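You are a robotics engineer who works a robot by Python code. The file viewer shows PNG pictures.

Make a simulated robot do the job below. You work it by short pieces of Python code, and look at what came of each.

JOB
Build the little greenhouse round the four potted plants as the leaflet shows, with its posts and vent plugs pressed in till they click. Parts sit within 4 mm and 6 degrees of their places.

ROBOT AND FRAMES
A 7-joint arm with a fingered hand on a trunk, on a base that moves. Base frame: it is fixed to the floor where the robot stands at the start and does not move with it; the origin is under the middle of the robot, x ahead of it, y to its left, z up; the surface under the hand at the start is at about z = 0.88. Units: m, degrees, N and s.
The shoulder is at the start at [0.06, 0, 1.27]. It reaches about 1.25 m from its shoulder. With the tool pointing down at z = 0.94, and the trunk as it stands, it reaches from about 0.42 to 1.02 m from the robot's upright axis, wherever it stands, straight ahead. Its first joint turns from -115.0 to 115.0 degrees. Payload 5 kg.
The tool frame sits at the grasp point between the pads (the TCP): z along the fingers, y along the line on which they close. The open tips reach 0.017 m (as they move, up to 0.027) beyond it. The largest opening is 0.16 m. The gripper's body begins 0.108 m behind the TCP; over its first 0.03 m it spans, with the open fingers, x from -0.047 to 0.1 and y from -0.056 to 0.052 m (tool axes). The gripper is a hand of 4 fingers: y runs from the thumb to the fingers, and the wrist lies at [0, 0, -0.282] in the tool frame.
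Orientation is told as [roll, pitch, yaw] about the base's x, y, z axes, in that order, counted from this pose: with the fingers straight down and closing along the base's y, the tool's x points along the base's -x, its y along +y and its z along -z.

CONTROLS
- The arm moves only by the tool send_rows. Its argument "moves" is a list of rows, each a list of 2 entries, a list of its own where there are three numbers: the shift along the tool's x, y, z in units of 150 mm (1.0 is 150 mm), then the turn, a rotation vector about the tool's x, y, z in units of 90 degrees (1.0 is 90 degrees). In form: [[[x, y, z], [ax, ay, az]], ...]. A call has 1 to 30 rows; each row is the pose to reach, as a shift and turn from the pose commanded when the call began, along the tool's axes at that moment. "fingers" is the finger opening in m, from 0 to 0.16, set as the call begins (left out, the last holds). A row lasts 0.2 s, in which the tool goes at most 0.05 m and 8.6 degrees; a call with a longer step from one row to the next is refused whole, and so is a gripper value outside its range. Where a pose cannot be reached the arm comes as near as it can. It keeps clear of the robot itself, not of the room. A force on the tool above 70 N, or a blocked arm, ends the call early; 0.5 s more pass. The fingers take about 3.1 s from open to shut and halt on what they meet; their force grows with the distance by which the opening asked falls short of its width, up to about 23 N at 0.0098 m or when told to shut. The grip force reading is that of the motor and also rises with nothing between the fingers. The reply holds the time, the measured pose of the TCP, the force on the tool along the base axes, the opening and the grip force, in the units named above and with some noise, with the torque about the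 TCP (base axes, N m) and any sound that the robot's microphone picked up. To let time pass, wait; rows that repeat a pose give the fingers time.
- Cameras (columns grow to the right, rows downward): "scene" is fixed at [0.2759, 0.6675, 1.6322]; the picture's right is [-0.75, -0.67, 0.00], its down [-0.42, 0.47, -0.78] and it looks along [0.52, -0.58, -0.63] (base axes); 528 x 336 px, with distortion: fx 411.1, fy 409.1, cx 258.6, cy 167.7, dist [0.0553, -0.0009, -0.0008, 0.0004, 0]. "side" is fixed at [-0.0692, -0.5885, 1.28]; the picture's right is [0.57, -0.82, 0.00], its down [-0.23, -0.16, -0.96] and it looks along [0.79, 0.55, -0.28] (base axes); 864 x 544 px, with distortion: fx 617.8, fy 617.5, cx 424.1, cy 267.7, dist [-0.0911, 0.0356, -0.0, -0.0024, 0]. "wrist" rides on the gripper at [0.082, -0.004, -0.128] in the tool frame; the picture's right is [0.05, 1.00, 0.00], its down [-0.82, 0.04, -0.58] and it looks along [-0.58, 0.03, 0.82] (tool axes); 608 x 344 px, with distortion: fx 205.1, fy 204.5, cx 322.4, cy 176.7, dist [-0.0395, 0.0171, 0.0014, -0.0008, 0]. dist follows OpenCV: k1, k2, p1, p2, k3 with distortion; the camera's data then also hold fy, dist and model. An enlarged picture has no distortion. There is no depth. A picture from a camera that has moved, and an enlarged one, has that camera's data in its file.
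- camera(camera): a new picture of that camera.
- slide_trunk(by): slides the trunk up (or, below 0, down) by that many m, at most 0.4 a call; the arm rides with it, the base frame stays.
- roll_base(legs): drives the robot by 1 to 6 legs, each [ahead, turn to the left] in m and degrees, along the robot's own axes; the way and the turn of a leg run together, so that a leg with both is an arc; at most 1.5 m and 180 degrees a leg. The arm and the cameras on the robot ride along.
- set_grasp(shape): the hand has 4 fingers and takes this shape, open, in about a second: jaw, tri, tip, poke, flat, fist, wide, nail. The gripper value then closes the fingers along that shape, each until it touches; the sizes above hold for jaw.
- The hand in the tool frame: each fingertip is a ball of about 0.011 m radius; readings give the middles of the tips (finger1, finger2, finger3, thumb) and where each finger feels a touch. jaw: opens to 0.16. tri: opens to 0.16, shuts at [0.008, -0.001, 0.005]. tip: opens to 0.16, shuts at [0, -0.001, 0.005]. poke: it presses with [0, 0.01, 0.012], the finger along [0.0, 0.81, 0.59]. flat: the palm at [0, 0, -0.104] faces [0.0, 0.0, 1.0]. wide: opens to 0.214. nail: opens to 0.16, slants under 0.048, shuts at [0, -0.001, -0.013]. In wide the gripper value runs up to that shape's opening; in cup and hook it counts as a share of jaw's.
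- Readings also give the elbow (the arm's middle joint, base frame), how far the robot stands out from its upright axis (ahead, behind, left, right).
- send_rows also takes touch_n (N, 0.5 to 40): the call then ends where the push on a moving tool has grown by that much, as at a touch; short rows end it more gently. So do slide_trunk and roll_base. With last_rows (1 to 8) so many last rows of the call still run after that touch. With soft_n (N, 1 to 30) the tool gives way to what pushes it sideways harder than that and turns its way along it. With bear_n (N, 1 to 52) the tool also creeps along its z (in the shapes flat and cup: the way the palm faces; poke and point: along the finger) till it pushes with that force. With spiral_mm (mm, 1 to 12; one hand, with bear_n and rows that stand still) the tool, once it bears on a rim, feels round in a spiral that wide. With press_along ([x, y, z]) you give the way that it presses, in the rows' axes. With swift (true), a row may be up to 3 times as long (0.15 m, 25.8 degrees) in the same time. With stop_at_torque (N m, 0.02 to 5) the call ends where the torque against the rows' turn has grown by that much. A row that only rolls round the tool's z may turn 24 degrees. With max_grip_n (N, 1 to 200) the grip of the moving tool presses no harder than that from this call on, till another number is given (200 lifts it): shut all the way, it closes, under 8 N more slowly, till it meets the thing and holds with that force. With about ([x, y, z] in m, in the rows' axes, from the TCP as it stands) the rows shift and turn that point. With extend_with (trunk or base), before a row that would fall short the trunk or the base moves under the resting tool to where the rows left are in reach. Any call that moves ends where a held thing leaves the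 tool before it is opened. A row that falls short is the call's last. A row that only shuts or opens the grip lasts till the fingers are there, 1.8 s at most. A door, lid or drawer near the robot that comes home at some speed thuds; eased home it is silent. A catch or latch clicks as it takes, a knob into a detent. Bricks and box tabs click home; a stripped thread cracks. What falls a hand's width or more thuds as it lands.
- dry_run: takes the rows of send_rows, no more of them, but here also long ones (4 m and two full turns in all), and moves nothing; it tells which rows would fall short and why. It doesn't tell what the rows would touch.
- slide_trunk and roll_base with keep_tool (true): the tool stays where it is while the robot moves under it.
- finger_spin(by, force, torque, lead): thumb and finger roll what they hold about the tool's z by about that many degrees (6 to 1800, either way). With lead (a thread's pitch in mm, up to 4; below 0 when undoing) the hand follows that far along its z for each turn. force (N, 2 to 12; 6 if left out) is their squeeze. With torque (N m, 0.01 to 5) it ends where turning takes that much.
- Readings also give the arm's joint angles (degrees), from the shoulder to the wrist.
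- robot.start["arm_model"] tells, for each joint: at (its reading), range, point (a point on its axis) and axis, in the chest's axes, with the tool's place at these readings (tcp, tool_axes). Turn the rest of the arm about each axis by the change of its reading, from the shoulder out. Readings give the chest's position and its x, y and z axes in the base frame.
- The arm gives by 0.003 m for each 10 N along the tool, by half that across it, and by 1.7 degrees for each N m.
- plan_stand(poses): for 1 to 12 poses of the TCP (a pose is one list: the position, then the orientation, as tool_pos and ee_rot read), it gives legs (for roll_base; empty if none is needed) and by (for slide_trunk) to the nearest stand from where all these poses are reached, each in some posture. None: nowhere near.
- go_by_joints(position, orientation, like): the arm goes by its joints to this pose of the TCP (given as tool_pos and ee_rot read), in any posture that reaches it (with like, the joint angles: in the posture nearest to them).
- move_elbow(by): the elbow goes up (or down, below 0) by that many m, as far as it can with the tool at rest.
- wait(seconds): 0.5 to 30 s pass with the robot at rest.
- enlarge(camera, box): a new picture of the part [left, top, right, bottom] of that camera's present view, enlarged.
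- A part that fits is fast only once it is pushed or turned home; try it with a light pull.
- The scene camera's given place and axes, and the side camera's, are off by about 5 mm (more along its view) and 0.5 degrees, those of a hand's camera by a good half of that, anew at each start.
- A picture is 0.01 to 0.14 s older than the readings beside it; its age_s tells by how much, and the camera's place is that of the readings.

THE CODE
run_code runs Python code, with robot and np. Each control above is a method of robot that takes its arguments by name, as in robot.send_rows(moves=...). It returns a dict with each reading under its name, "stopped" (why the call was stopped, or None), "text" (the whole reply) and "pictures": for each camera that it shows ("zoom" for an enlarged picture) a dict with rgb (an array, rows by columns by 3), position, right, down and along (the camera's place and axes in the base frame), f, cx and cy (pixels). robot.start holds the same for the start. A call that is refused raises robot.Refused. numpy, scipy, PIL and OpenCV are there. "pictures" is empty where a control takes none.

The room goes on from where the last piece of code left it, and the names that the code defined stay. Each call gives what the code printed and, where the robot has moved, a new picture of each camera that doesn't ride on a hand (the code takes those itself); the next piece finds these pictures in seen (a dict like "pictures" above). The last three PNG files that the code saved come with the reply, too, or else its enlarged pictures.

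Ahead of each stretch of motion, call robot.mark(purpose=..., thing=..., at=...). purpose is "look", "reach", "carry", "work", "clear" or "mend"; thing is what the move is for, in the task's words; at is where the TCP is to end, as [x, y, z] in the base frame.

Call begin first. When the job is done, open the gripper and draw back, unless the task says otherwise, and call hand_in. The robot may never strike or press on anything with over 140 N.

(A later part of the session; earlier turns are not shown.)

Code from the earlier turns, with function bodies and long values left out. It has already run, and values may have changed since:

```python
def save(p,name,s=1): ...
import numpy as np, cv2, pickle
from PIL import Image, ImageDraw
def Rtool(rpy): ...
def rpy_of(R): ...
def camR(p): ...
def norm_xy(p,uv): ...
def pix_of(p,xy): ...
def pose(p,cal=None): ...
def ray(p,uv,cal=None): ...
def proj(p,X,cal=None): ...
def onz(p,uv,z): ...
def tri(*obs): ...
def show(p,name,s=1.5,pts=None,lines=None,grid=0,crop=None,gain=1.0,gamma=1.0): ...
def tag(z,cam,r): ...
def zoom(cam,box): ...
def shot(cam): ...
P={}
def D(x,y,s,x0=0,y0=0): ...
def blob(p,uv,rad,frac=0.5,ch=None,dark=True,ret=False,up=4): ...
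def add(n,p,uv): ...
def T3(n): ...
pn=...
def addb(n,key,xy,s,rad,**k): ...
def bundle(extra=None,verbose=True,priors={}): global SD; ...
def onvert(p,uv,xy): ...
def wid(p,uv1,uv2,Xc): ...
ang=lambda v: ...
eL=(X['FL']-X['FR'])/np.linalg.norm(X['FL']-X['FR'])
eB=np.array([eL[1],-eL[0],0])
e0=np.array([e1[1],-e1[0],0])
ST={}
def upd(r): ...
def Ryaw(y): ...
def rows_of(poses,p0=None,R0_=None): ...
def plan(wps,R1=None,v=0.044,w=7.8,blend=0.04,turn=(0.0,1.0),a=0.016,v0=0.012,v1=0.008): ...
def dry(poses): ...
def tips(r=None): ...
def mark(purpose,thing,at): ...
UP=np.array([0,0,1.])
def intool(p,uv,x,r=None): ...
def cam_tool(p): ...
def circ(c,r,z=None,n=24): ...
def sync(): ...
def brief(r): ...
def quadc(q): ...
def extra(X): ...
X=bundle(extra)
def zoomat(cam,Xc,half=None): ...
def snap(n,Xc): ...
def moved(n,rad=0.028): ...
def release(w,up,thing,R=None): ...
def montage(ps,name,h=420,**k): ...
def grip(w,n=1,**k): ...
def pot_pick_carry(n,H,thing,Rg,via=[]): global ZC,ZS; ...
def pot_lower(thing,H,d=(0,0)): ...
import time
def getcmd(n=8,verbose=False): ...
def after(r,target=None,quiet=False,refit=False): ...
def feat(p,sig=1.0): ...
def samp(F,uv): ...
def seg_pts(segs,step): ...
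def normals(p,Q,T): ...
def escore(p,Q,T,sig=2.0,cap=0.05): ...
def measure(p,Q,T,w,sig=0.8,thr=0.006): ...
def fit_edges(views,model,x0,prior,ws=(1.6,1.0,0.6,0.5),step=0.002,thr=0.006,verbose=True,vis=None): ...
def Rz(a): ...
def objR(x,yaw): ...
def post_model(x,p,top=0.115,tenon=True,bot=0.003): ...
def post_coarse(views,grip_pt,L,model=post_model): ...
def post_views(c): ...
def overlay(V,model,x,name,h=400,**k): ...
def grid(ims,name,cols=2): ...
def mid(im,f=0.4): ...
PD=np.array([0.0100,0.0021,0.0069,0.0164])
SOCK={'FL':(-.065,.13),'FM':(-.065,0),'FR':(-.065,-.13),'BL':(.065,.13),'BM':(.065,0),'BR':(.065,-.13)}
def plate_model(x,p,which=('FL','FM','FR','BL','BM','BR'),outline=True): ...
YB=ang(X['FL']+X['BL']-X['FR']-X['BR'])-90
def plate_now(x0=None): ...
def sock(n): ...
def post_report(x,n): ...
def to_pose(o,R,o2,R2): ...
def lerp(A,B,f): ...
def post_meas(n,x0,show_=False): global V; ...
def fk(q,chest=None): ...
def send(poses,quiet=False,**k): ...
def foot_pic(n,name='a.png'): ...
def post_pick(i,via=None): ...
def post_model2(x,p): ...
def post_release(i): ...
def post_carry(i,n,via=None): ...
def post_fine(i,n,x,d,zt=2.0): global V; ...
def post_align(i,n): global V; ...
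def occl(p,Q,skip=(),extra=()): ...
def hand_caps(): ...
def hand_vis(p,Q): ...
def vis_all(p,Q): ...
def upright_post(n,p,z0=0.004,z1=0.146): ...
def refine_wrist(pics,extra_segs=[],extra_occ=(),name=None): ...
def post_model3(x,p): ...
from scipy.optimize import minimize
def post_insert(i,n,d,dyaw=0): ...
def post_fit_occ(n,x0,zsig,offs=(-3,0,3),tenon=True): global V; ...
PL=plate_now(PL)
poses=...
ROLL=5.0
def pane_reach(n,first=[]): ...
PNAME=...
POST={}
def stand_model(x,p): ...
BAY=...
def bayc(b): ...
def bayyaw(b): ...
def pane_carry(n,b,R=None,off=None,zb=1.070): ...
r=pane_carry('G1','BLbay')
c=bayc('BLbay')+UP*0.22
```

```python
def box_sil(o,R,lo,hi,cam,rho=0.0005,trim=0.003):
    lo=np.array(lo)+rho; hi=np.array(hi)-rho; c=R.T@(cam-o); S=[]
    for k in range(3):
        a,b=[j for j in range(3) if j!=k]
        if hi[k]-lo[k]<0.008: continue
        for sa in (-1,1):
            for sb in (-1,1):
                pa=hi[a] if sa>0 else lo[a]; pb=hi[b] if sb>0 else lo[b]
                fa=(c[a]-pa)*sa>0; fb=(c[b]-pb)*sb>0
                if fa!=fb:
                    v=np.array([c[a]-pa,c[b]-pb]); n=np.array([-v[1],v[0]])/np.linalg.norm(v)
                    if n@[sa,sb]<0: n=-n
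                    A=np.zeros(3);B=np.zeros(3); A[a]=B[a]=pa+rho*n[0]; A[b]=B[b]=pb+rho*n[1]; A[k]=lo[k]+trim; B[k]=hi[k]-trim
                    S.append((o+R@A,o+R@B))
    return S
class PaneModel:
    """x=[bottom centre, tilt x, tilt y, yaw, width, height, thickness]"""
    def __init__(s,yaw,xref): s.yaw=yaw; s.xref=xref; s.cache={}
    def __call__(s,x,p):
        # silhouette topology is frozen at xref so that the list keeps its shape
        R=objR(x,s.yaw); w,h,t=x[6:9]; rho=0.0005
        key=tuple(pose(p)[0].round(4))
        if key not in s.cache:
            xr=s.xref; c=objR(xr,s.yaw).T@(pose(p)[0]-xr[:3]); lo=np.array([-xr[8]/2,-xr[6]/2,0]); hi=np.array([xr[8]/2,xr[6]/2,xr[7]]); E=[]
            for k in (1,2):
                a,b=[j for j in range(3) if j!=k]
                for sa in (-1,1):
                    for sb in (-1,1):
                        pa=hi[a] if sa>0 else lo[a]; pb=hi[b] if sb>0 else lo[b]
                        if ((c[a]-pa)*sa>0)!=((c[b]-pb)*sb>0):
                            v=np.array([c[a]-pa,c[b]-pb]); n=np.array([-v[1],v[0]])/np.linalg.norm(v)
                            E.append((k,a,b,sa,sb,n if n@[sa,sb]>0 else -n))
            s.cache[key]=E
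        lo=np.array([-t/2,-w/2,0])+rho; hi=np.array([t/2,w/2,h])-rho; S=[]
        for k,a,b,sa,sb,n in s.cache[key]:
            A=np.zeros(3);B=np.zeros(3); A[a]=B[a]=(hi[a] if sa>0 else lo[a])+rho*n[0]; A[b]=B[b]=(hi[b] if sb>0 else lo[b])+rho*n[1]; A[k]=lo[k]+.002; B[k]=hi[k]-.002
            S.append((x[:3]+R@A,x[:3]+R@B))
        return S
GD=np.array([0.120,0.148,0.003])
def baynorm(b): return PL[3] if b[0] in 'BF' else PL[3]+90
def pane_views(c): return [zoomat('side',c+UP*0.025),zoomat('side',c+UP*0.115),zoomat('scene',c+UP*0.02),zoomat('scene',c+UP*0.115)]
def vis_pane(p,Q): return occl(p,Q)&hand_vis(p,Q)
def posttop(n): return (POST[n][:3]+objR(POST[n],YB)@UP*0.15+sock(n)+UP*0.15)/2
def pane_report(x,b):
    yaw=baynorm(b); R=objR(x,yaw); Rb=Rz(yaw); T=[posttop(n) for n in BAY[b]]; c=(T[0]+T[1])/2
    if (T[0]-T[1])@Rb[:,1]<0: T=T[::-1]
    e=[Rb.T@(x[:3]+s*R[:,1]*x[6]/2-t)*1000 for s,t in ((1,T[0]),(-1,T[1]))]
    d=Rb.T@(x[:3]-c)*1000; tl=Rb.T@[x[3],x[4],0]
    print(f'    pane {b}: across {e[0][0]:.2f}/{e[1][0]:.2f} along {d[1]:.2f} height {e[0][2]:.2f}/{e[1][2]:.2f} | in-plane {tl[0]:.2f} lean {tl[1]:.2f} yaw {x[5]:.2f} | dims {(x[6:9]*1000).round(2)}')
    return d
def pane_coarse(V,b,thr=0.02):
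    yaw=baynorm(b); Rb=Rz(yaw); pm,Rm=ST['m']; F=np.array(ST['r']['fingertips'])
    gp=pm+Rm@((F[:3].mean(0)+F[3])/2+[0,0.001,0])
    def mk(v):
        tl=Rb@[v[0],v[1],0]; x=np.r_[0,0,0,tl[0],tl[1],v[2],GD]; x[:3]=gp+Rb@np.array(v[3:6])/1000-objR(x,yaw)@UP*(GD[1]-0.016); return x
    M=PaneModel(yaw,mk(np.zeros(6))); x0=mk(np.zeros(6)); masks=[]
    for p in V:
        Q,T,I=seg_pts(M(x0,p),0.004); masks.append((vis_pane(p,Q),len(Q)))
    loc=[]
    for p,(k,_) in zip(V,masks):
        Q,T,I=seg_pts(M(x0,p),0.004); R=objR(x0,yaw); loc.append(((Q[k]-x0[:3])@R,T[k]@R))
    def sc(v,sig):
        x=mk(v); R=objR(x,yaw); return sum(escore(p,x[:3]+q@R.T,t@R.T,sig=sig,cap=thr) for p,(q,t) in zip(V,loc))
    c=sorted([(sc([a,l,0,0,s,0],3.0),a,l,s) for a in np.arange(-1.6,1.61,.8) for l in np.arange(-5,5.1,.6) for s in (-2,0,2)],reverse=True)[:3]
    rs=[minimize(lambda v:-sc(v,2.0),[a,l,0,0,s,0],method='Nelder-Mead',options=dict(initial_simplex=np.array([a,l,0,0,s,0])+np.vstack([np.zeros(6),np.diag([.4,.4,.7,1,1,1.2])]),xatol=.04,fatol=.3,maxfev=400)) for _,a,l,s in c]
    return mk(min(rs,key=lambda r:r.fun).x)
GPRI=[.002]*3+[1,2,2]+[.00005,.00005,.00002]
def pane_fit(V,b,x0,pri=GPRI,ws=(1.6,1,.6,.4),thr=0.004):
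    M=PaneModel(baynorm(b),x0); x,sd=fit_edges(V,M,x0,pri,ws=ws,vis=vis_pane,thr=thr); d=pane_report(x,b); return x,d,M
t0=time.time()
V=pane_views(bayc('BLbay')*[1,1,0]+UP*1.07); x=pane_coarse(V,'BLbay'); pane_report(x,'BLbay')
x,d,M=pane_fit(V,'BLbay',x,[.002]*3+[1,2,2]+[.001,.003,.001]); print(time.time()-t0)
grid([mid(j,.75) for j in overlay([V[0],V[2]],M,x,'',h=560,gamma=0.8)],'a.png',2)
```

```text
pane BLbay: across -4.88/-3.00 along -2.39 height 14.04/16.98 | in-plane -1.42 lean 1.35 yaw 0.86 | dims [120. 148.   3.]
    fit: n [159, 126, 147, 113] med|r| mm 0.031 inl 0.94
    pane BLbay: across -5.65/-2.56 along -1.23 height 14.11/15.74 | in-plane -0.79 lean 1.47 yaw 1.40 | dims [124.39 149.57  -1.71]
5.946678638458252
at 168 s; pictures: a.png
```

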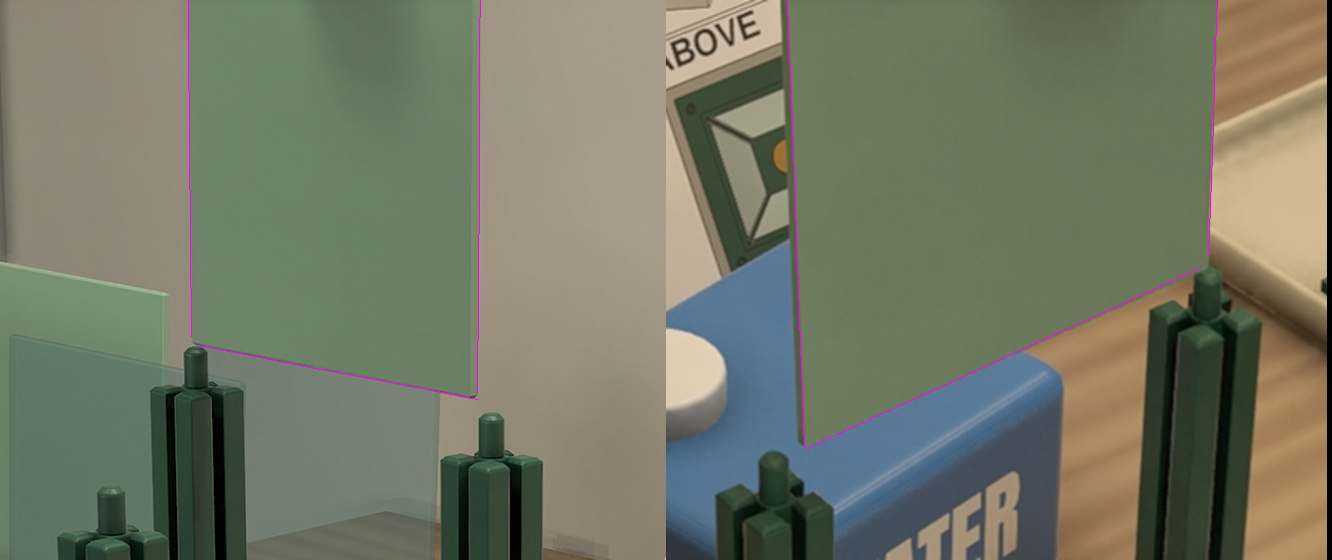

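```python
def corner_pics(V,M,x,b,name,half=0.014,views=(0,2),extra=None):
    ims=[]; R=objR(x,baynorm(b))
    for i in views:
        p=V[i]
        for s in (1,-1):
            c=x[:3]+s*R[:,1]*x[6]/2-UP*0.004; u,v=proj(p,c)[0].astype(int); h=int(half*p['f']/np.linalg.norm(c-p['position']))
            show(p,'/tmp/t.bmp',175/h,crop=(max(u-h,0),max(v-h,0),u+h,v+h),gamma=0.75,lines=[list(q) for q in M(x,p)]+(extra or [])); ims.append(Image.open('/tmp/t.bmp').copy())
    grid(ims,name,4)
x1=x.copy(); x1[6:9]=[0.1207,0.149,0.003]; x1[:3]+=Rz(PL[3])@[0.0005,0.0005,0]
x,d,M=pane_fit(V,'BLbay',x1,[.002]*3+[1,2,2]+[.001,.003,.00002],ws=(1.2,.8,.5,.4))
corner_pics(V,M,x,'BLbay','a.png')
for p in V:
    Q,T,I=seg_pts(M(x,p),0.002); k=vis_pane(p,Q); m,n,ok,wt=measure(p,Q,T,3.0); ppm=p['f']/np.linalg.norm(x[:3]-p['position'])/1000
    rr=((m-proj(p,Q))*n).sum(1)/ppm; print([(j,int((k&ok&(I==j)).sum()),round(float(np.median(rr[k&ok&(I==j)])),2)) for j in range(4) if (k&ok&(I==j)).sum()>3])
```

```text
fit: n [157, 127, 149, 121] med|r| mm 0.038 inl 0.88
    pane BLbay: across -3.96/-2.73 along -0.55 height 14.61/16.27 | in-plane -0.80 lean 1.46 yaw 0.55 | dims [121.2  148.99   3.  ]
[(0, 58, -0.08), (2, 48, -0.0), (3, 51, -0.0)]
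[(1, 31, -0.08), (2, 46, -0.03), (3, 50, -0.02)]
[(0, 58, 0.42), (2, 35, 0.02), (3, 56, 0.03)]
[(1, 38, 0.09), (2, 45, 0.01), (3, 39, 0.04)]
at 168 s; pictures: a.png
```

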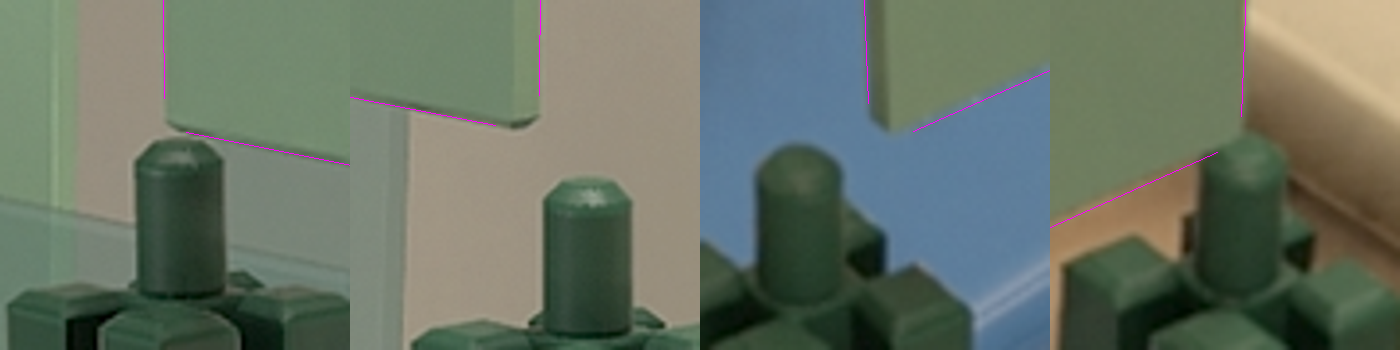

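```python
Wn=zoomat('wrist',posttop('BL'),30); print(Wn['f'],np.linalg.norm(Wn['position']-posttop('BL')))
u,v=proj(Wn,posttop('BL'))[0].astype(int)
show(Wn,'/tmp/t.bmp',3.2,crop=(u-110,max(v-110,0),u+110,v+110),gamma=0.6,grid=20); a=Image.open('/tmp/t.bmp').copy()
Ws=zoomat('wrist',posttop('FL'),30); u,v=proj(Ws,posttop('FL'))[0].astype(int)
show(Ws,'/tmp/t.bmp',3.2,crop=(max(u-110,0),max(v-110,0),u+110,v+110),gamma=0.6,grid=20); grid([a,Image.open('/tmp/t.bmp').copy()],'a.png')
o,Rc=pose(Wn); print('px per mm',np.linalg.norm(np.diff(proj(Wn,[posttop('BL'),posttop('BL')+eB*0.001]),axis=0)),np.linalg.norm(np.diff(proj(Wn,[posttop('BL'),posttop('BL')+eL*0.001]),axis=0)))
```

```text
1997.8 0.27846777689824287
px per mm 8.378202555551644 9.78855180356457
at 168 s; pictures: a.png
```

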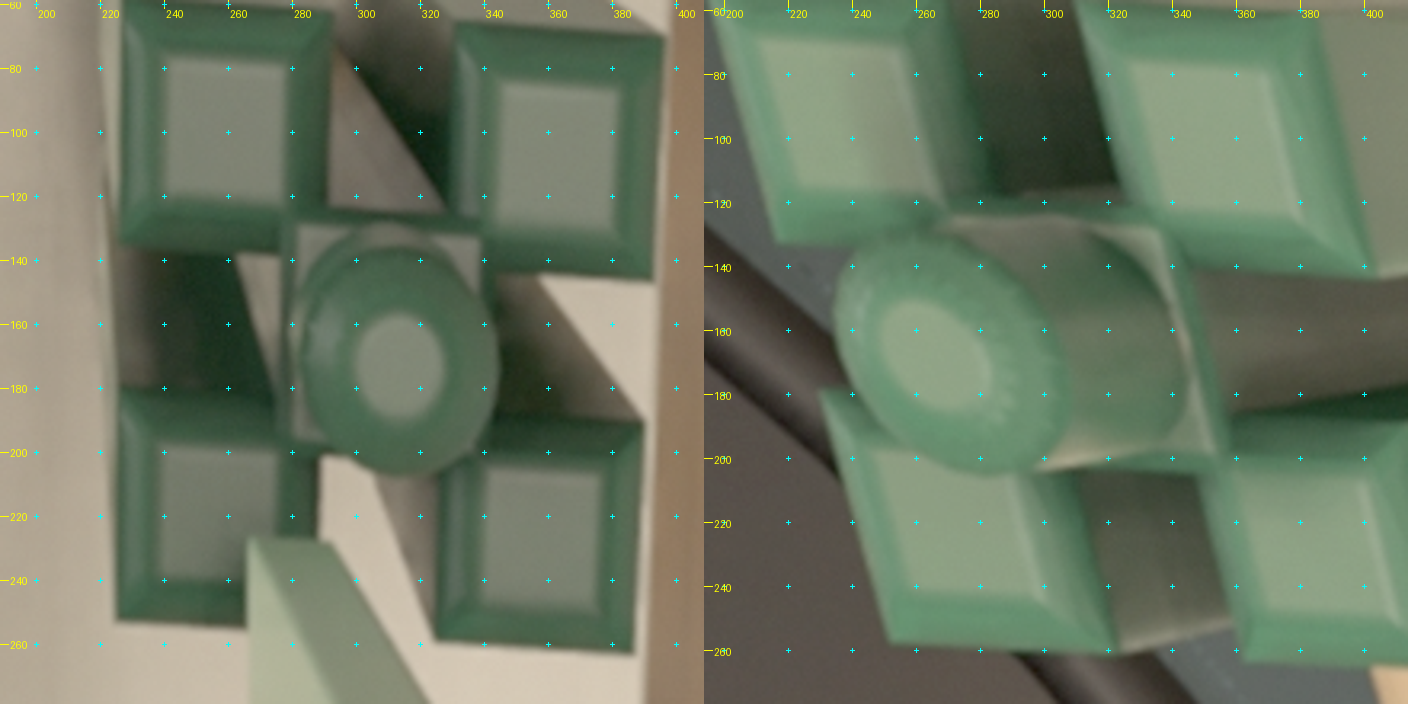

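```python
GD=np.array([0.1212,0.149,0.003])
def bay_target(b,h):
    T=[posttop(n) for n in BAY[b]]; yaw=baynorm(b); Rb=Rz(yaw); v=T[0]-T[1]
    if v@Rb[:,1]<0: v=-v
    return (T[0]+T[1])/2+UP*h/1000, Rz(ang(v)-90)
def pane_square(n,b,x,h=3.0):
    o,R=x[:3],objR(x,baynorm(b)); o2,R2=bay_target(b,h); h0=(o[2]-o2[2])*1000
    tg=to_pose(o,R,o2,R2); mark('carry',PNAME[n],tg[0]-UP*(0.15+h/1000))
    A=(ST['p'],ST['R']); top=(tg[0]+UP*(h0-1.5)/1000,tg[1])
    big=np.linalg.norm((o-o2)[:2])>0.004
    ps=[lerp(A,top,f) for f in ((.3,.7,1) if big else (.5,1))]+[(tg[0]+UP*(h0-1.5)*f/1000,tg[1]) for f in (.62,.25,0)]
    r=send(ps,quiet=True,touch_n=3); print('    F',r['ft_force'])
    return np.r_[o2,0,0,ang(R2[:,0])-baynorm(b),x[6:9]]
def pane_check(b,x0,name='a.png',thr=0.004):
    global V
    V=pane_views(x0[:3]); M=PaneModel(baynorm(b),x0); Rb=Rz(baynorm(b)); yaw=baynorm(b); loc=[]
    for p in V:
        Q,T,I=seg_pts(M(x0,p),0.004); k=vis_pane(p,Q); R=objR(x0,yaw); loc.append(((Q[k]-x0[:3])@R,T[k]@R))
    def mk(v):
        x=x0.copy(); x[:3]+=Rb@np.array(v[:3])/1000; x[3:5]+=(Rb@[v[3],v[4],0])[:2]; x[5]+=v[5]; return x
    def sc(v,sig):
        x=mk(v); R=objR(x,yaw); return sum(escore(p,x[:3]+q@R.T,t@R.T,sig=sig,cap=0.02) for p,(q,t) in zip(V,loc))
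    c=sorted([(sc([a,s,z,0,0,0],2.5),a,s,z) for a in np.arange(-2,2.1,1) for s in np.arange(-2,2.1,1) for z in (-1,0,1)],reverse=True)[:2]
    rs=[minimize(lambda v:-sc(v,1.5),[a,s,z,0,0,0],method='Nelder-Mead',options=dict(initial_simplex=np.array([a,s,z,0,0,0])+np.vstack([np.zeros(6),np.diag([.6,.6,.6,.3,.3,.4])]),xatol=.04,fatol=.3,maxfev=300)) for _,a,s,z in c]
    x=mk(min(rs,key=lambda r:r.fun).x)
    x,d,M=pane_fit(V,b,x,ws=(.9,.6,.4),thr=thr)
    corner_pics(V,M,x,b,name); return x,d
x0=pane_square('G1','BLbay',x)
x,d=pane_check('BLbay',x0)
def wrist_near(n,name='b.png',s=2.0):
    Wn=zoomat('wrist',posttop(n),40); u,v=proj(Wn,posttop(n))[0].astype(int)
    show(Wn,name,s,crop=(max(u-110,0),max(v-90,0),u+110,v+130),gamma=0.6); return Wn
wrist_near('BL')
```

```text
cmd [0.7799 0.0475 1.1946] [   6.46    0.8  -103.23] err [ 0.12  0.11 -0.66 -0.02  0.03 -0.1 ]
    F [-0.2, 0.2, -0.3]
    fit: n [155, 128, 144, 124] med|r| mm 0.038 inl 0.98
    pane BLbay: across 0.27/0.04 along -0.44 height 3.25/2.64 | in-plane 0.29 lean 0.06 yaw -0.13 | dims [121.94 149.09   2.21]
at 169 s; pictures: scene, side, a.png, b.png
```

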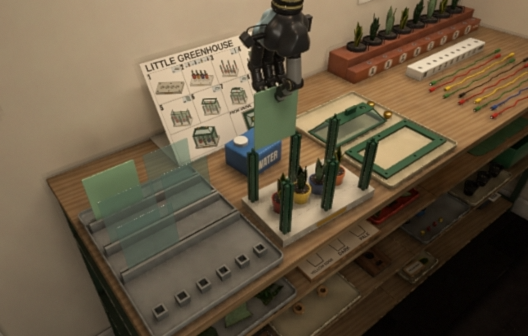

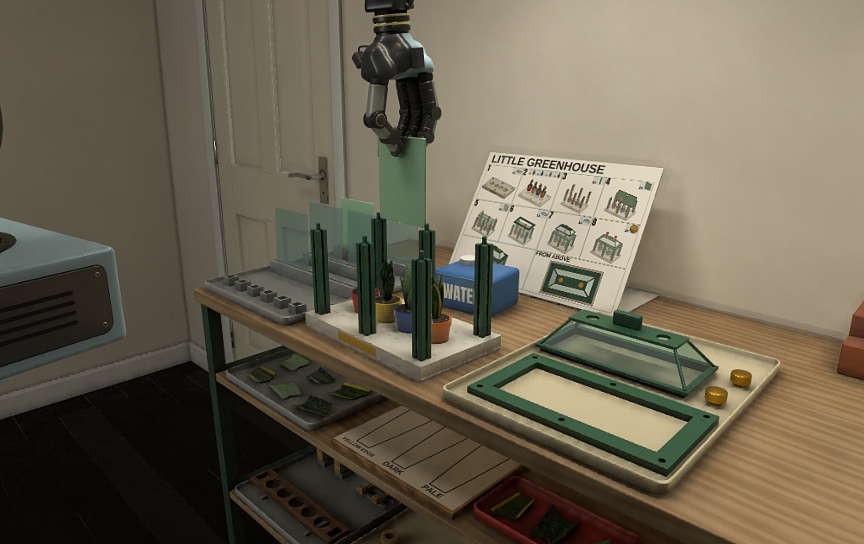

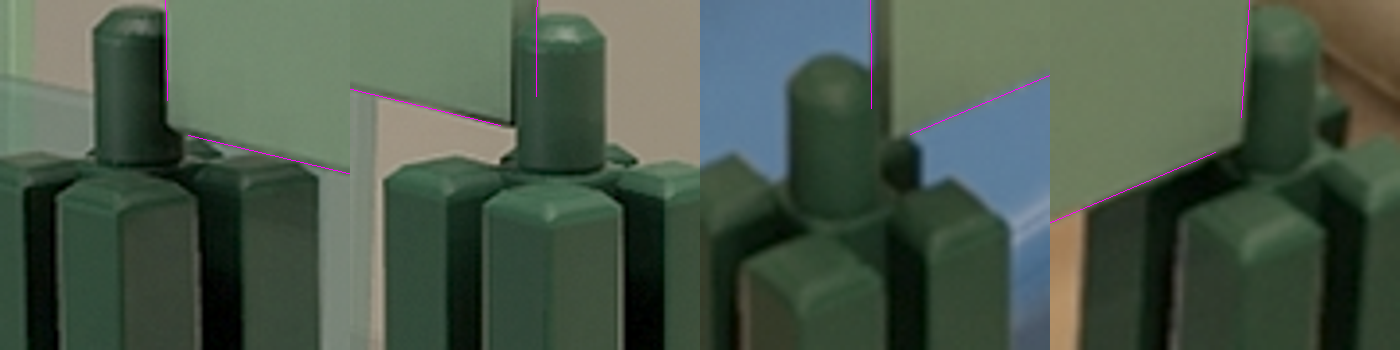

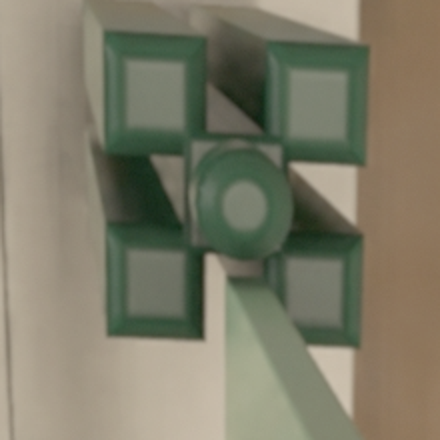

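```python
def pane_fit(V,b,x0,pri=None,ws=(1.6,1,.6,.4),thr=0.004,dims=None):
    dims=GD if dims is None else dims
    x0=np.r_[x0[:6],dims]; M=PaneModel(baynorm(b),x0)
    y,sd=fit_edges(V,lambda y,p:M(np.r_[y,dims],p),x0[:6],[.003]*3+[2,2,2],ws=ws,vis=vis_pane,thr=thr); x=np.r_[y,dims]; d=pane_report(x,b); return x,d,M
def resid(V,M,x):
    for p in V:
        Q,T,I=seg_pts(M(x,p),0.002); k=vis_pane(p,Q); m,n,ok,wt=measure(p,Q,T,3.0,thr=0.004); ppm=p['f']/np.linalg.norm(x[:3]-p['position'])/1000
        rr=((m-proj(p,Q))*n).sum(1)/ppm; print('     ',[(j,int((k&ok&(I==j)).sum()),round(float(np.median(rr[k&ok&(I==j)])),2)) for j in range(4) if (k&ok&(I==j)).sum()>3])
for dims in ([.1212,.149,.003],[.121,.149,.003],[.1205,.149,.003]):
    xx,d,M=pane_fit(V,'BLbay',x,ws=(.9,.6,.4),dims=np.array(dims)); resid(V,M,xx)
Image.new('RGB',(8,8)).save('a.png')
```

```text
fit: n [155, 128, 143, 122] med|r| mm 0.044 inl 0.98
    pane BLbay: across 0.50/0.14 along -0.47 height 3.25/2.72 | in-plane 0.25 lean -0.05 yaw -0.19 | dims [121.2 149.    3. ]
      [(0, 58, -0.03), (2, 48, -0.01), (3, 49, -0.02)]
      [(1, 32, -0.01), (2, 47, -0.01), (3, 50, 0.0)]
      [(0, 58, 0.23), (2, 32, 0.02), (3, 53, 0.01)]
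      [(1, 39, -0.09), (2, 45, 0.0), (3, 41, -0.02)]
    fit: n [154, 129, 143, 122] med|r| mm 0.07 inl 0.95
    pane BLbay: across 0.47/0.14 along -0.48 height 3.22/2.72 | in-plane 0.23 lean -0.02 yaw -0.17 | dims [121. 149.   3.]
      [(0, 58, -0.02), (2, 48, -0.06), (3, 49, 0.04)]
      [(1, 31, -0.01), (2, 47, -0.07), (3, 51, 0.06)]
      [(0, 58, 0.25), (2, 32, 0.11), (3, 53, -0.07)]
      [(1, 38, -0.08), (2, 45, 0.11), (3, 41, -0.07)]
    fit: n [148, 129, 112, 80] med|r| mm 0.046 inl 0.96
    pane BLbay: across 0.47/0.75 along -0.07 height 3.18/2.58 | in-plane 0.29 lean -0.03 yaw 0.12 | dims [120.5 149.    3. ]
      [(0, 53, -0.02), (2, 48, -0.0), (3, 48, 0.0)]
      [(1, 31, 0.07), (2, 47, -0.02), (3, 50, 0.0)]
      [(0, 57, 0.1), (2, 36, 0.98), (3, 53, 0.04)]
      [(1, 39, -0.12), (2, 43, 0.96), (3, 40, -0.04)]
at 169 s; pictures: a.png
```

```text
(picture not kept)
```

```python
def pane_slide(n,b,across,along,h):
    p0=ST['p'].copy(); R=ST['R']; dd=Rz(baynorm(b))@[-across/1000,-along/1000,0]; D_=h+150
    mark('carry',PNAME[n],p0+dd-UP*D_/1000)
    zs=[0.8,h,h+2,h+5,h+9]+list(np.linspace(h+14,D_-9,10))+[D_-5,D_-2.5,D_-1,D_,D_+0.8]
    r=send([(p0+dd-UP*z/1000,R) for z in zs],touch_n=6)
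    dz=(p0[2]-ST['m'][0][2])*1000; print('    went down',round(dz,1),'of',round(D_,1)); return dz>D_-2.5
def pane_top(b,name='a.png'):
    c=bayc(b)+UP*0.14; yaw=baynorm(b); x=np.r_[bayc(b),0,0,0,GD]; M=PaneModel(yaw,x)
    grid(overlay([zoomat('side',c),zoomat('scene',c)],lambda x,p:M(x,p)[1:2],x,'',h=400,gamma=0.8),name)
ok=pane_slide('G1','BLbay',0.45,-0.65,3.0); pane_top('BLbay')
```

```text
176.8 | [0.781, 0.0494, 1.0416] | [6.4, 0.7, -103.3] | [0.2, -0.9, 2.6] | [-0.1, 0.04, 0.05] | 0.0001 | 23.0 | stop: None
    fingertips: [[0.0298, 0.0063, 0.0055], [0.0002, 0.0066, 0.0061], [-0.0296, 0.0069, 0.0061], [-0.0001, -0.0143, 0.0032]]
    touch: [[0.0294, -0.0019, 0.0039], [0.0004, -0.0005, 0.0043], [-0.0309, -0.001, 0.0052], [-0.0006, -0.0041, 0.0044]]
    cmd [0.7796 0.0482 1.0408] [   6.46    0.8  -103.23] err [ 1.16  1.52  0.44 -0.14  0.07 -0.05]
    went down 153.4 of 153.0
at 177 s; pictures: scene, side, a.png
```

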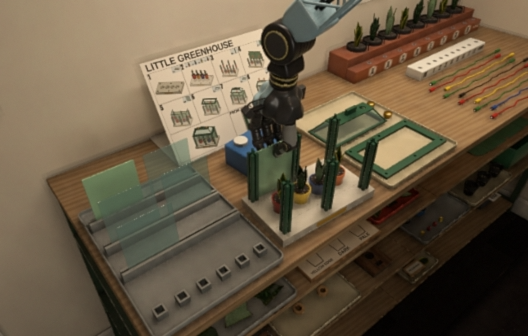

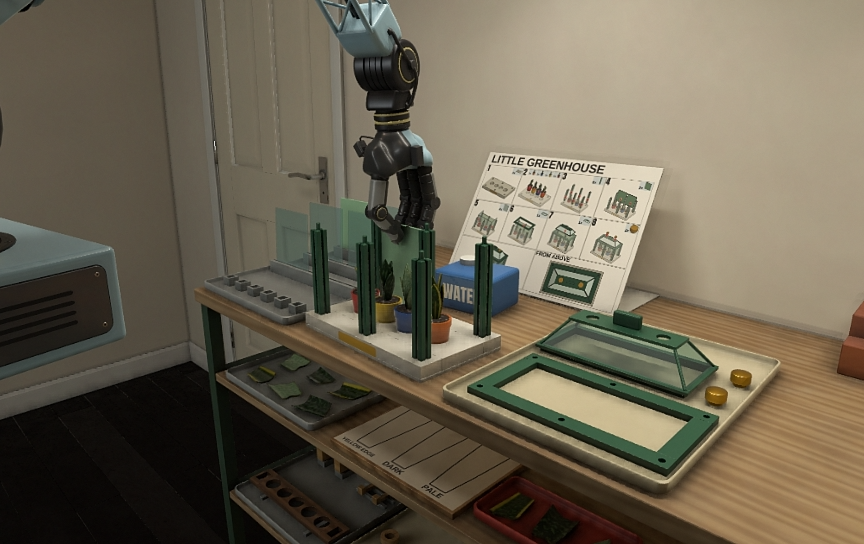

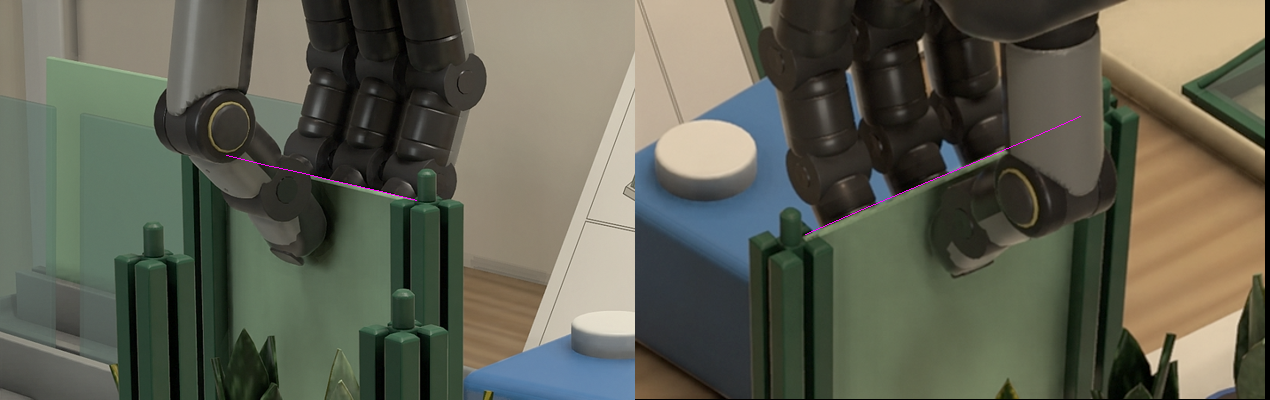

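```python
def pane_release(n): return release(0.028,UP*0.058,PNAME[n])
pane_release('G1')
c=(X['G2l']+X['G2r'])/2
mark('reach','green pane 2',[c[0],c[1],1.0225])
r=robot.roll_base(legs=[[0.11,0]]); after(r); print(r['robot x, y, heading'],r['chest position'])
Wf=zoomat('wrist',bayc('BLbay')+UP*.03,280); y=refine_wrist([Wf],name='a.png')
```

```text
179.2 | [0.7798, 0.0505, 1.0992] | [6.4, 0.9, -103.3] | [1.0, -0.2, -0.4] | [0.01, 0.0, 0.02] | 0.0295 | 0.1 | stop: None
    fingertips: [[0.0294, 0.0248, 0.006], [0.0002, 0.0241, 0.006], [-0.0297, 0.025, 0.006], [0.0008, -0.0267, 0.0038]]
    cmd [0.7796 0.0482 1.0988] [   6.46    0.8  -103.23] err [ 0.35  1.5  -0.25  0.06  0.06 -0.11]
180.4 | [0.8869, 0.0487, 1.0998] | [6.4, 0.9, -103.3] | [-0.5, 0.3, -0.2] | [0.03, -0.05, 0.01] | 0.0295 | 0.0 | stop: None
    fingertips: [[0.0294, 0.0248, 0.006], [0.0002, 0.0241, 0.006], [-0.0297, 0.025, 0.006], [0.0008, -0.0267, 0.0038]]
    cmd [0.8892 0.0486 1.0995] [   6.36    0.77 -103.33] err [-2.17 -0.02  0.84  0.01 -0.07 -0.03]
[0.1084, 0.0036, 0.0] [0.1077, -0.0001, 1.2712]
    wrist refine [ 5.28 -6.64  5.24] [-0.42 -0.94 -0.73] n 337 med 0.81
at 180 s; pictures: scene, side, a.png
```

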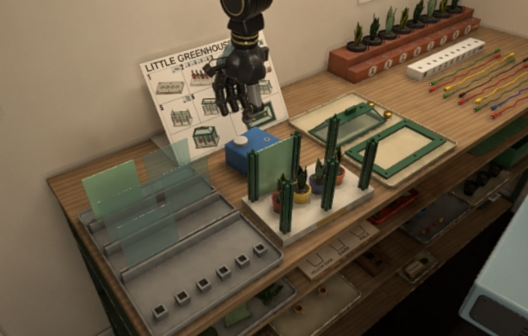

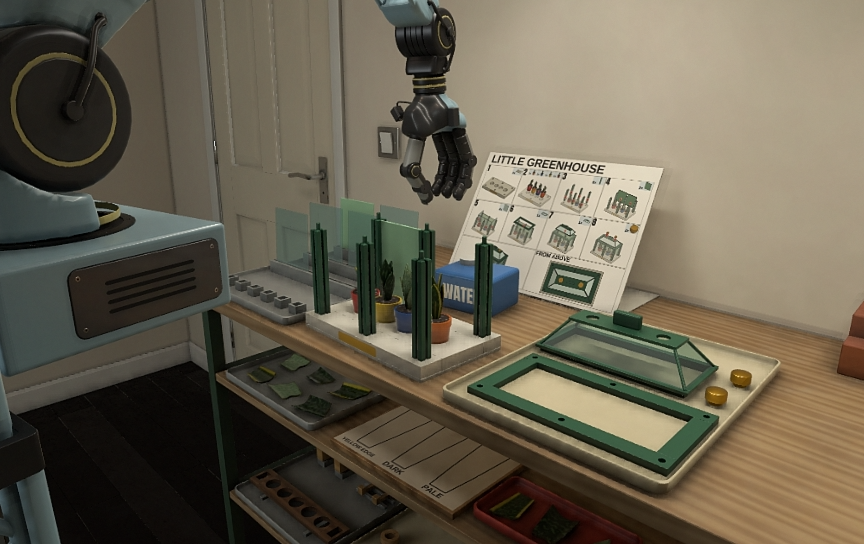

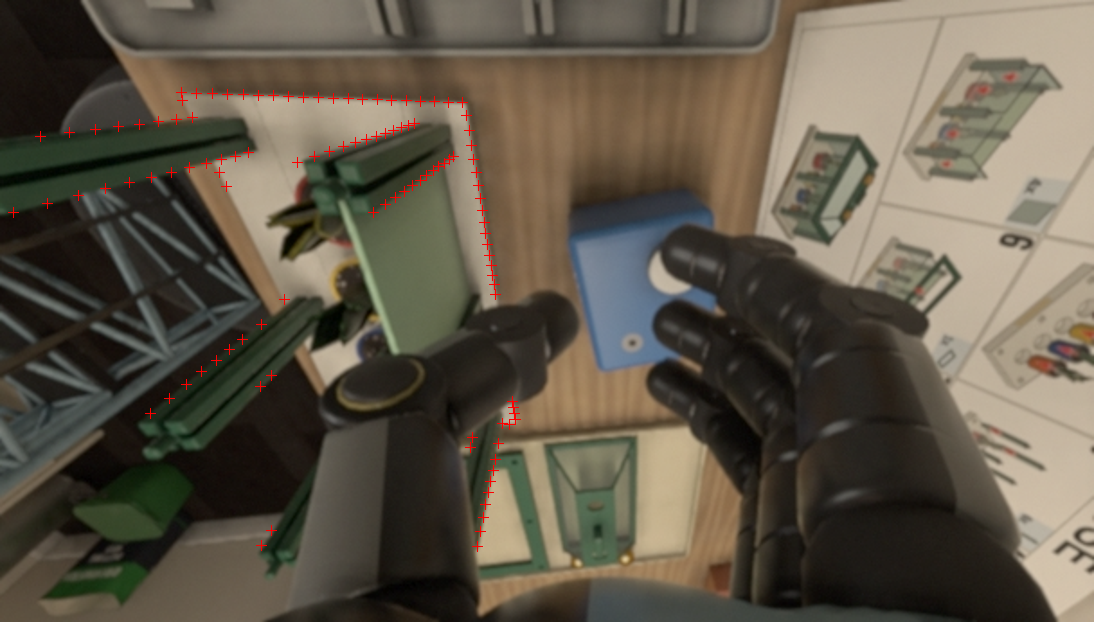

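```python
Wf=zoomat('wrist',bayc('BLbay')+UP*.1,150)
R=Rz(PL[3]); a,b_=PL[5],PL[6]
Ls=[[PL[:3]+R@np.array(q) for q in [(-a,-b_,0),(-a,b_,0),(a,b_,0),(a,-b_,0),(-a,-b_,0)]]]
for n in SOCK: Ls.append([sock(n)+R@np.array(q)+UP*.149 for q in [(-.01,-.01,0),(-.01,.01,0),(.01,.01,0),(.01,-.01,0),(-.01,-.01,0)]])
show(Wf,'a.png',2,lines=Ls,gamma=0.8)
```

```text
at 180 s; pictures: a.png
```

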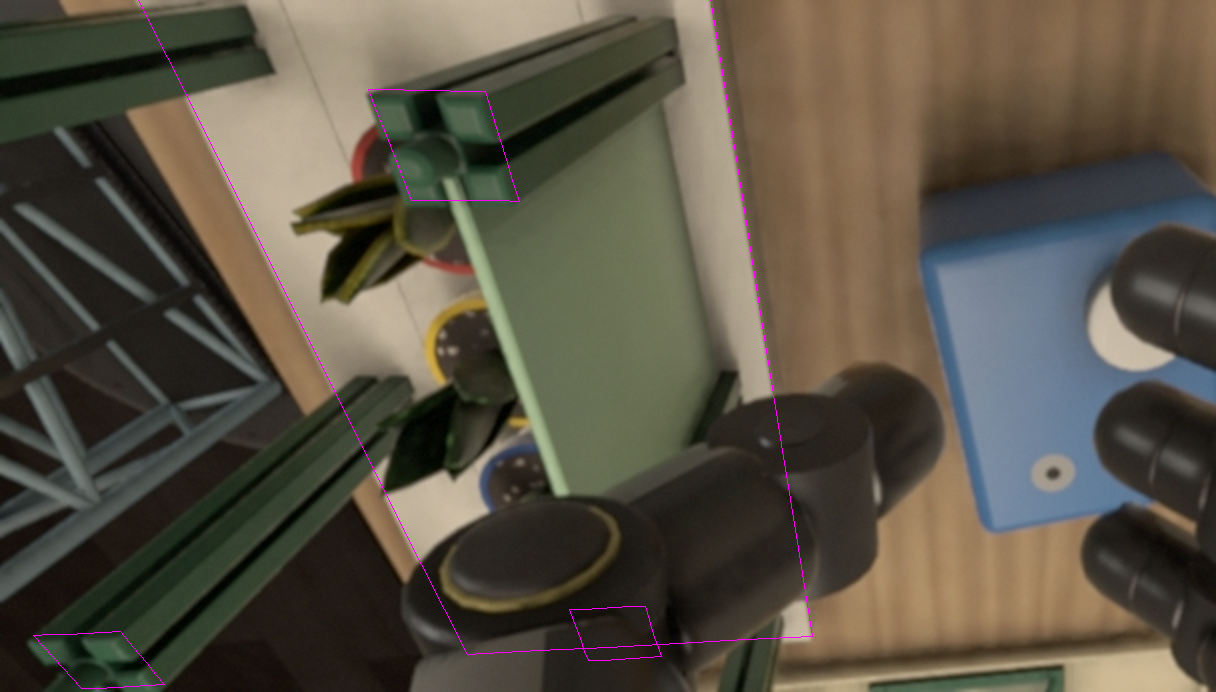

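```python
ROLL=6.2
def pane_pick(n,first=[]):
    r=pane_reach(n,first)
    c=(X[n+'l']+X[n+'r'])/2
    Wp=zoomat('wrist',c,130); u,v=proj(Wp,c)[0]
    show(Wp,'c.png',1.2,gamma=0.8,lines=[[X[n+'l'],X[n+'r']]])
    assert abs(r['ft_force'][2])<3 and r['stopped'] is None
    r=grip(0.0); return r
def pane_first(b):
    global V
    V=pane_views(bayc(b)*[1,1,0]+UP*1.07); x=pane_coarse(V,b); pane_report(x,b)
    x,d,M=pane_fit(V,b,x,ws=(1.0,.7,.5,.4)); resid(V,M,x)
    corner_pics(V,M,x,b,'a.png'); return x
pane_pick('G2')
r=pane_carry('G2','BRbay',R=Rtool([6.3,0.3,-103.0]),off=np.array([0.002,-0.0008,0]))
x=pane_first('BRbay')
```

```text
12
    cmd [1.015  0.3561 1.0225] [   6.2    0.  -100.2] err [-0.82 -0.77 -1.8   0.16  0.04 -0.2 ]
186.1 | [1.0141, 0.3554, 1.0211] | [6.1, 0.1, -100.3] | [-1.8, 0.6, 0.3] | [-0.04, 0.05, 0.04] | 0.0004 | 22.8 | stop: None
    mean force: [-0.27, 0.08, 0.09]
    fingertips: [[0.03, 0.0072, 0.0061], [0.0003, 0.0066, 0.0055], [-0.0297, 0.0077, 0.0056], [0.0, -0.014, 0.0025]]
    touch: [[0.0301, -0.0012, 0.0052], [0.0004, -0.0009, 0.004], [-0.0299, -0.001, 0.0047], [0.0006, -0.0043, 0.0051]]
    cmd [1.015  0.3561 1.0225] [   6.2    0.  -100.2] err [-0.38 -0.91 -2.03  0.1   0.07 -0.12]
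22
191.8 | [0.7507, -0.078, 1.2071] | [6.3, 0.1, -102.9] | [0.6, -0.2, -0.9] | [0.0, -0.04, -0.01] | 0.0004 | 23.3 | stop: None
    fingertips: [[0.03, 0.0072, 0.0061], [0.0003, 0.0066, 0.0055], [-0.0296, 0.0063, 0.0068], [0.0, -0.014, 0.0025]]
    touch: [[0.0298, -0.0013, 0.0054], [0.0005, -0.0011, 0.0041], [-0.0305, -0.0011, 0.0043], [-0.0005, -0.0039, 0.0056]]
    cmd [ 0.7518 -0.0784  1.207 ] [   6.3    0.3 -103. ] err [ 0.26  0.98 -0.13 -0.12  0.02  0.09]
    pane BRbay: across -4.35/-4.88 along 2.18 height 16.75/15.91 | in-plane 0.40 lean 1.82 yaw -0.25 | dims [121.2 149.    3. ]
    fit: n [150, 125, 150, 124] med|r| mm 0.042 inl 1.0
    pane BRbay: across -5.15/-5.76 along 1.41 height 16.51/16.63 | in-plane -0.05 lean 2.47 yaw -0.30 | dims [121.2 149.    3. ]
      [(0, 58, -0.02), (2, 44, -0.04), (3, 49, 0.03)]
      [(1, 30, -0.07), (2, 48, -0.03), (3, 47, 0.0)]
      [(0, 58, 0.22), (2, 37, 0.06), (3, 55, 0.01)]
      [(1, 43, -0.05), (2, 40, 0.02), (3, 42, -0.04)]
at 192 s; pictures: scene, side, c.png, a.png
```

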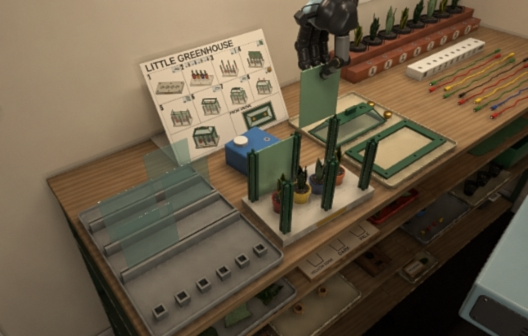

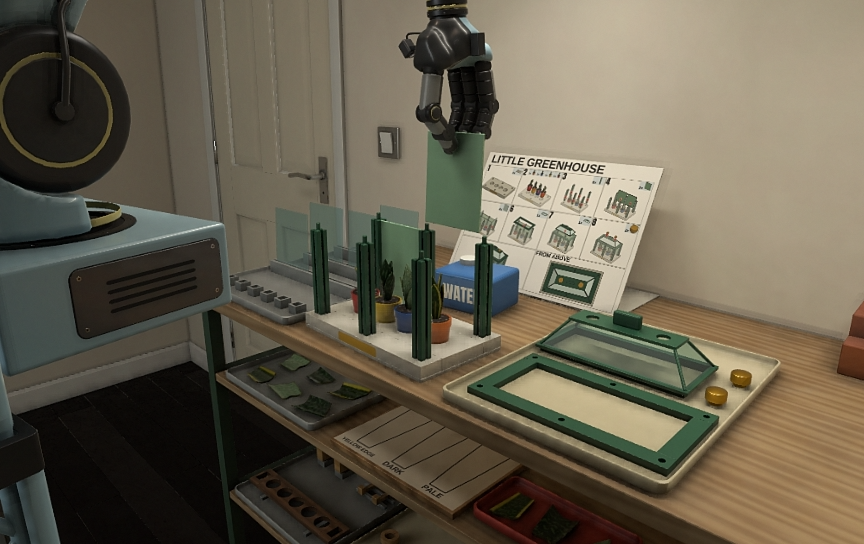

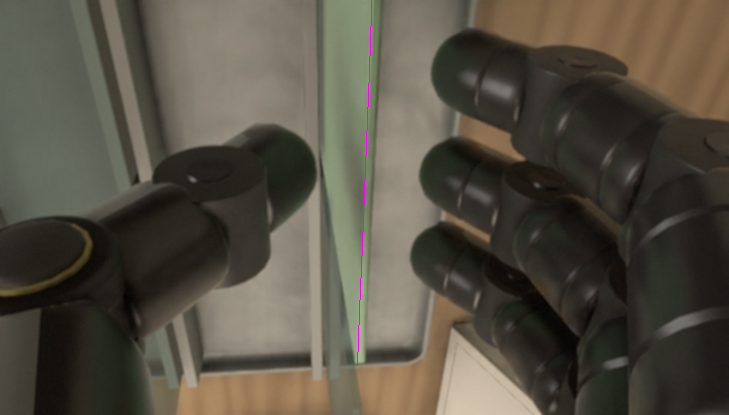

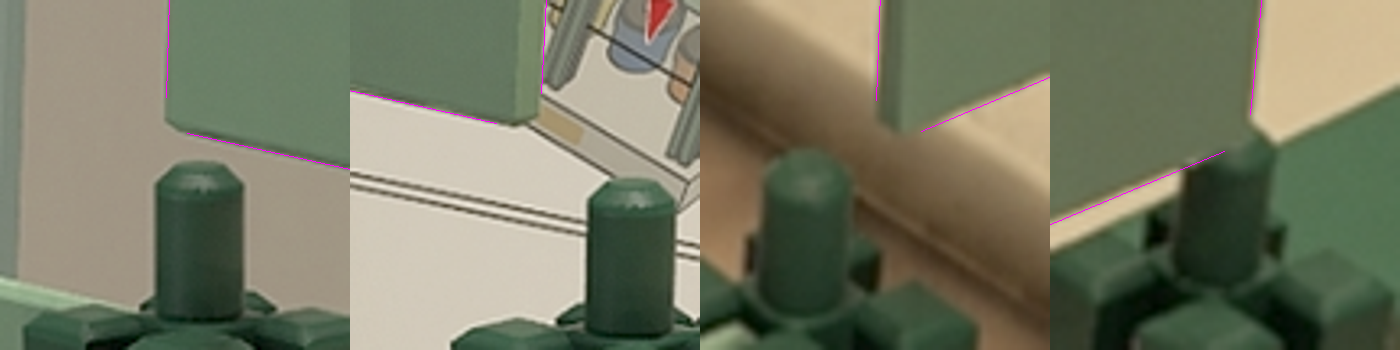

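```python
x0=pane_square('G2','BRbay',x)
x,d=pane_check('BRbay',x0); resid(V,PaneModel(baynorm('BRbay'),x),x)
wrist_near('BM')
```

```text
cmd [ 0.7511 -0.0798  1.1936] [   8.77    0.36 -102.69] err [ 0.38  0.09 -0.68  0.03 -0.16 -0.3 ]
    F [0.5, -0.3, -1.0]
    fit: n [142, 123, 145, 125] med|r| mm 0.044 inl 0.89
    pane BRbay: across 1.03/0.39 along -0.04 height 2.70/2.11 | in-plane 0.28 lean -0.00 yaw -0.31 | dims [121.2 149.    3. ]
      [(0, 53, -0.04), (2, 44, 0.01), (3, 46, 0.05)]
      [(1, 32, -0.22), (2, 45, -0.04), (3, 46, -0.04)]
      [(0, 54, 0.61), (2, 38, -0.01), (3, 53, -0.01)]
      [(1, 45, 0.15), (2, 39, 0.03), (3, 43, 0.02)]
at 193 s; pictures: scene, side, a.png, b.png
```

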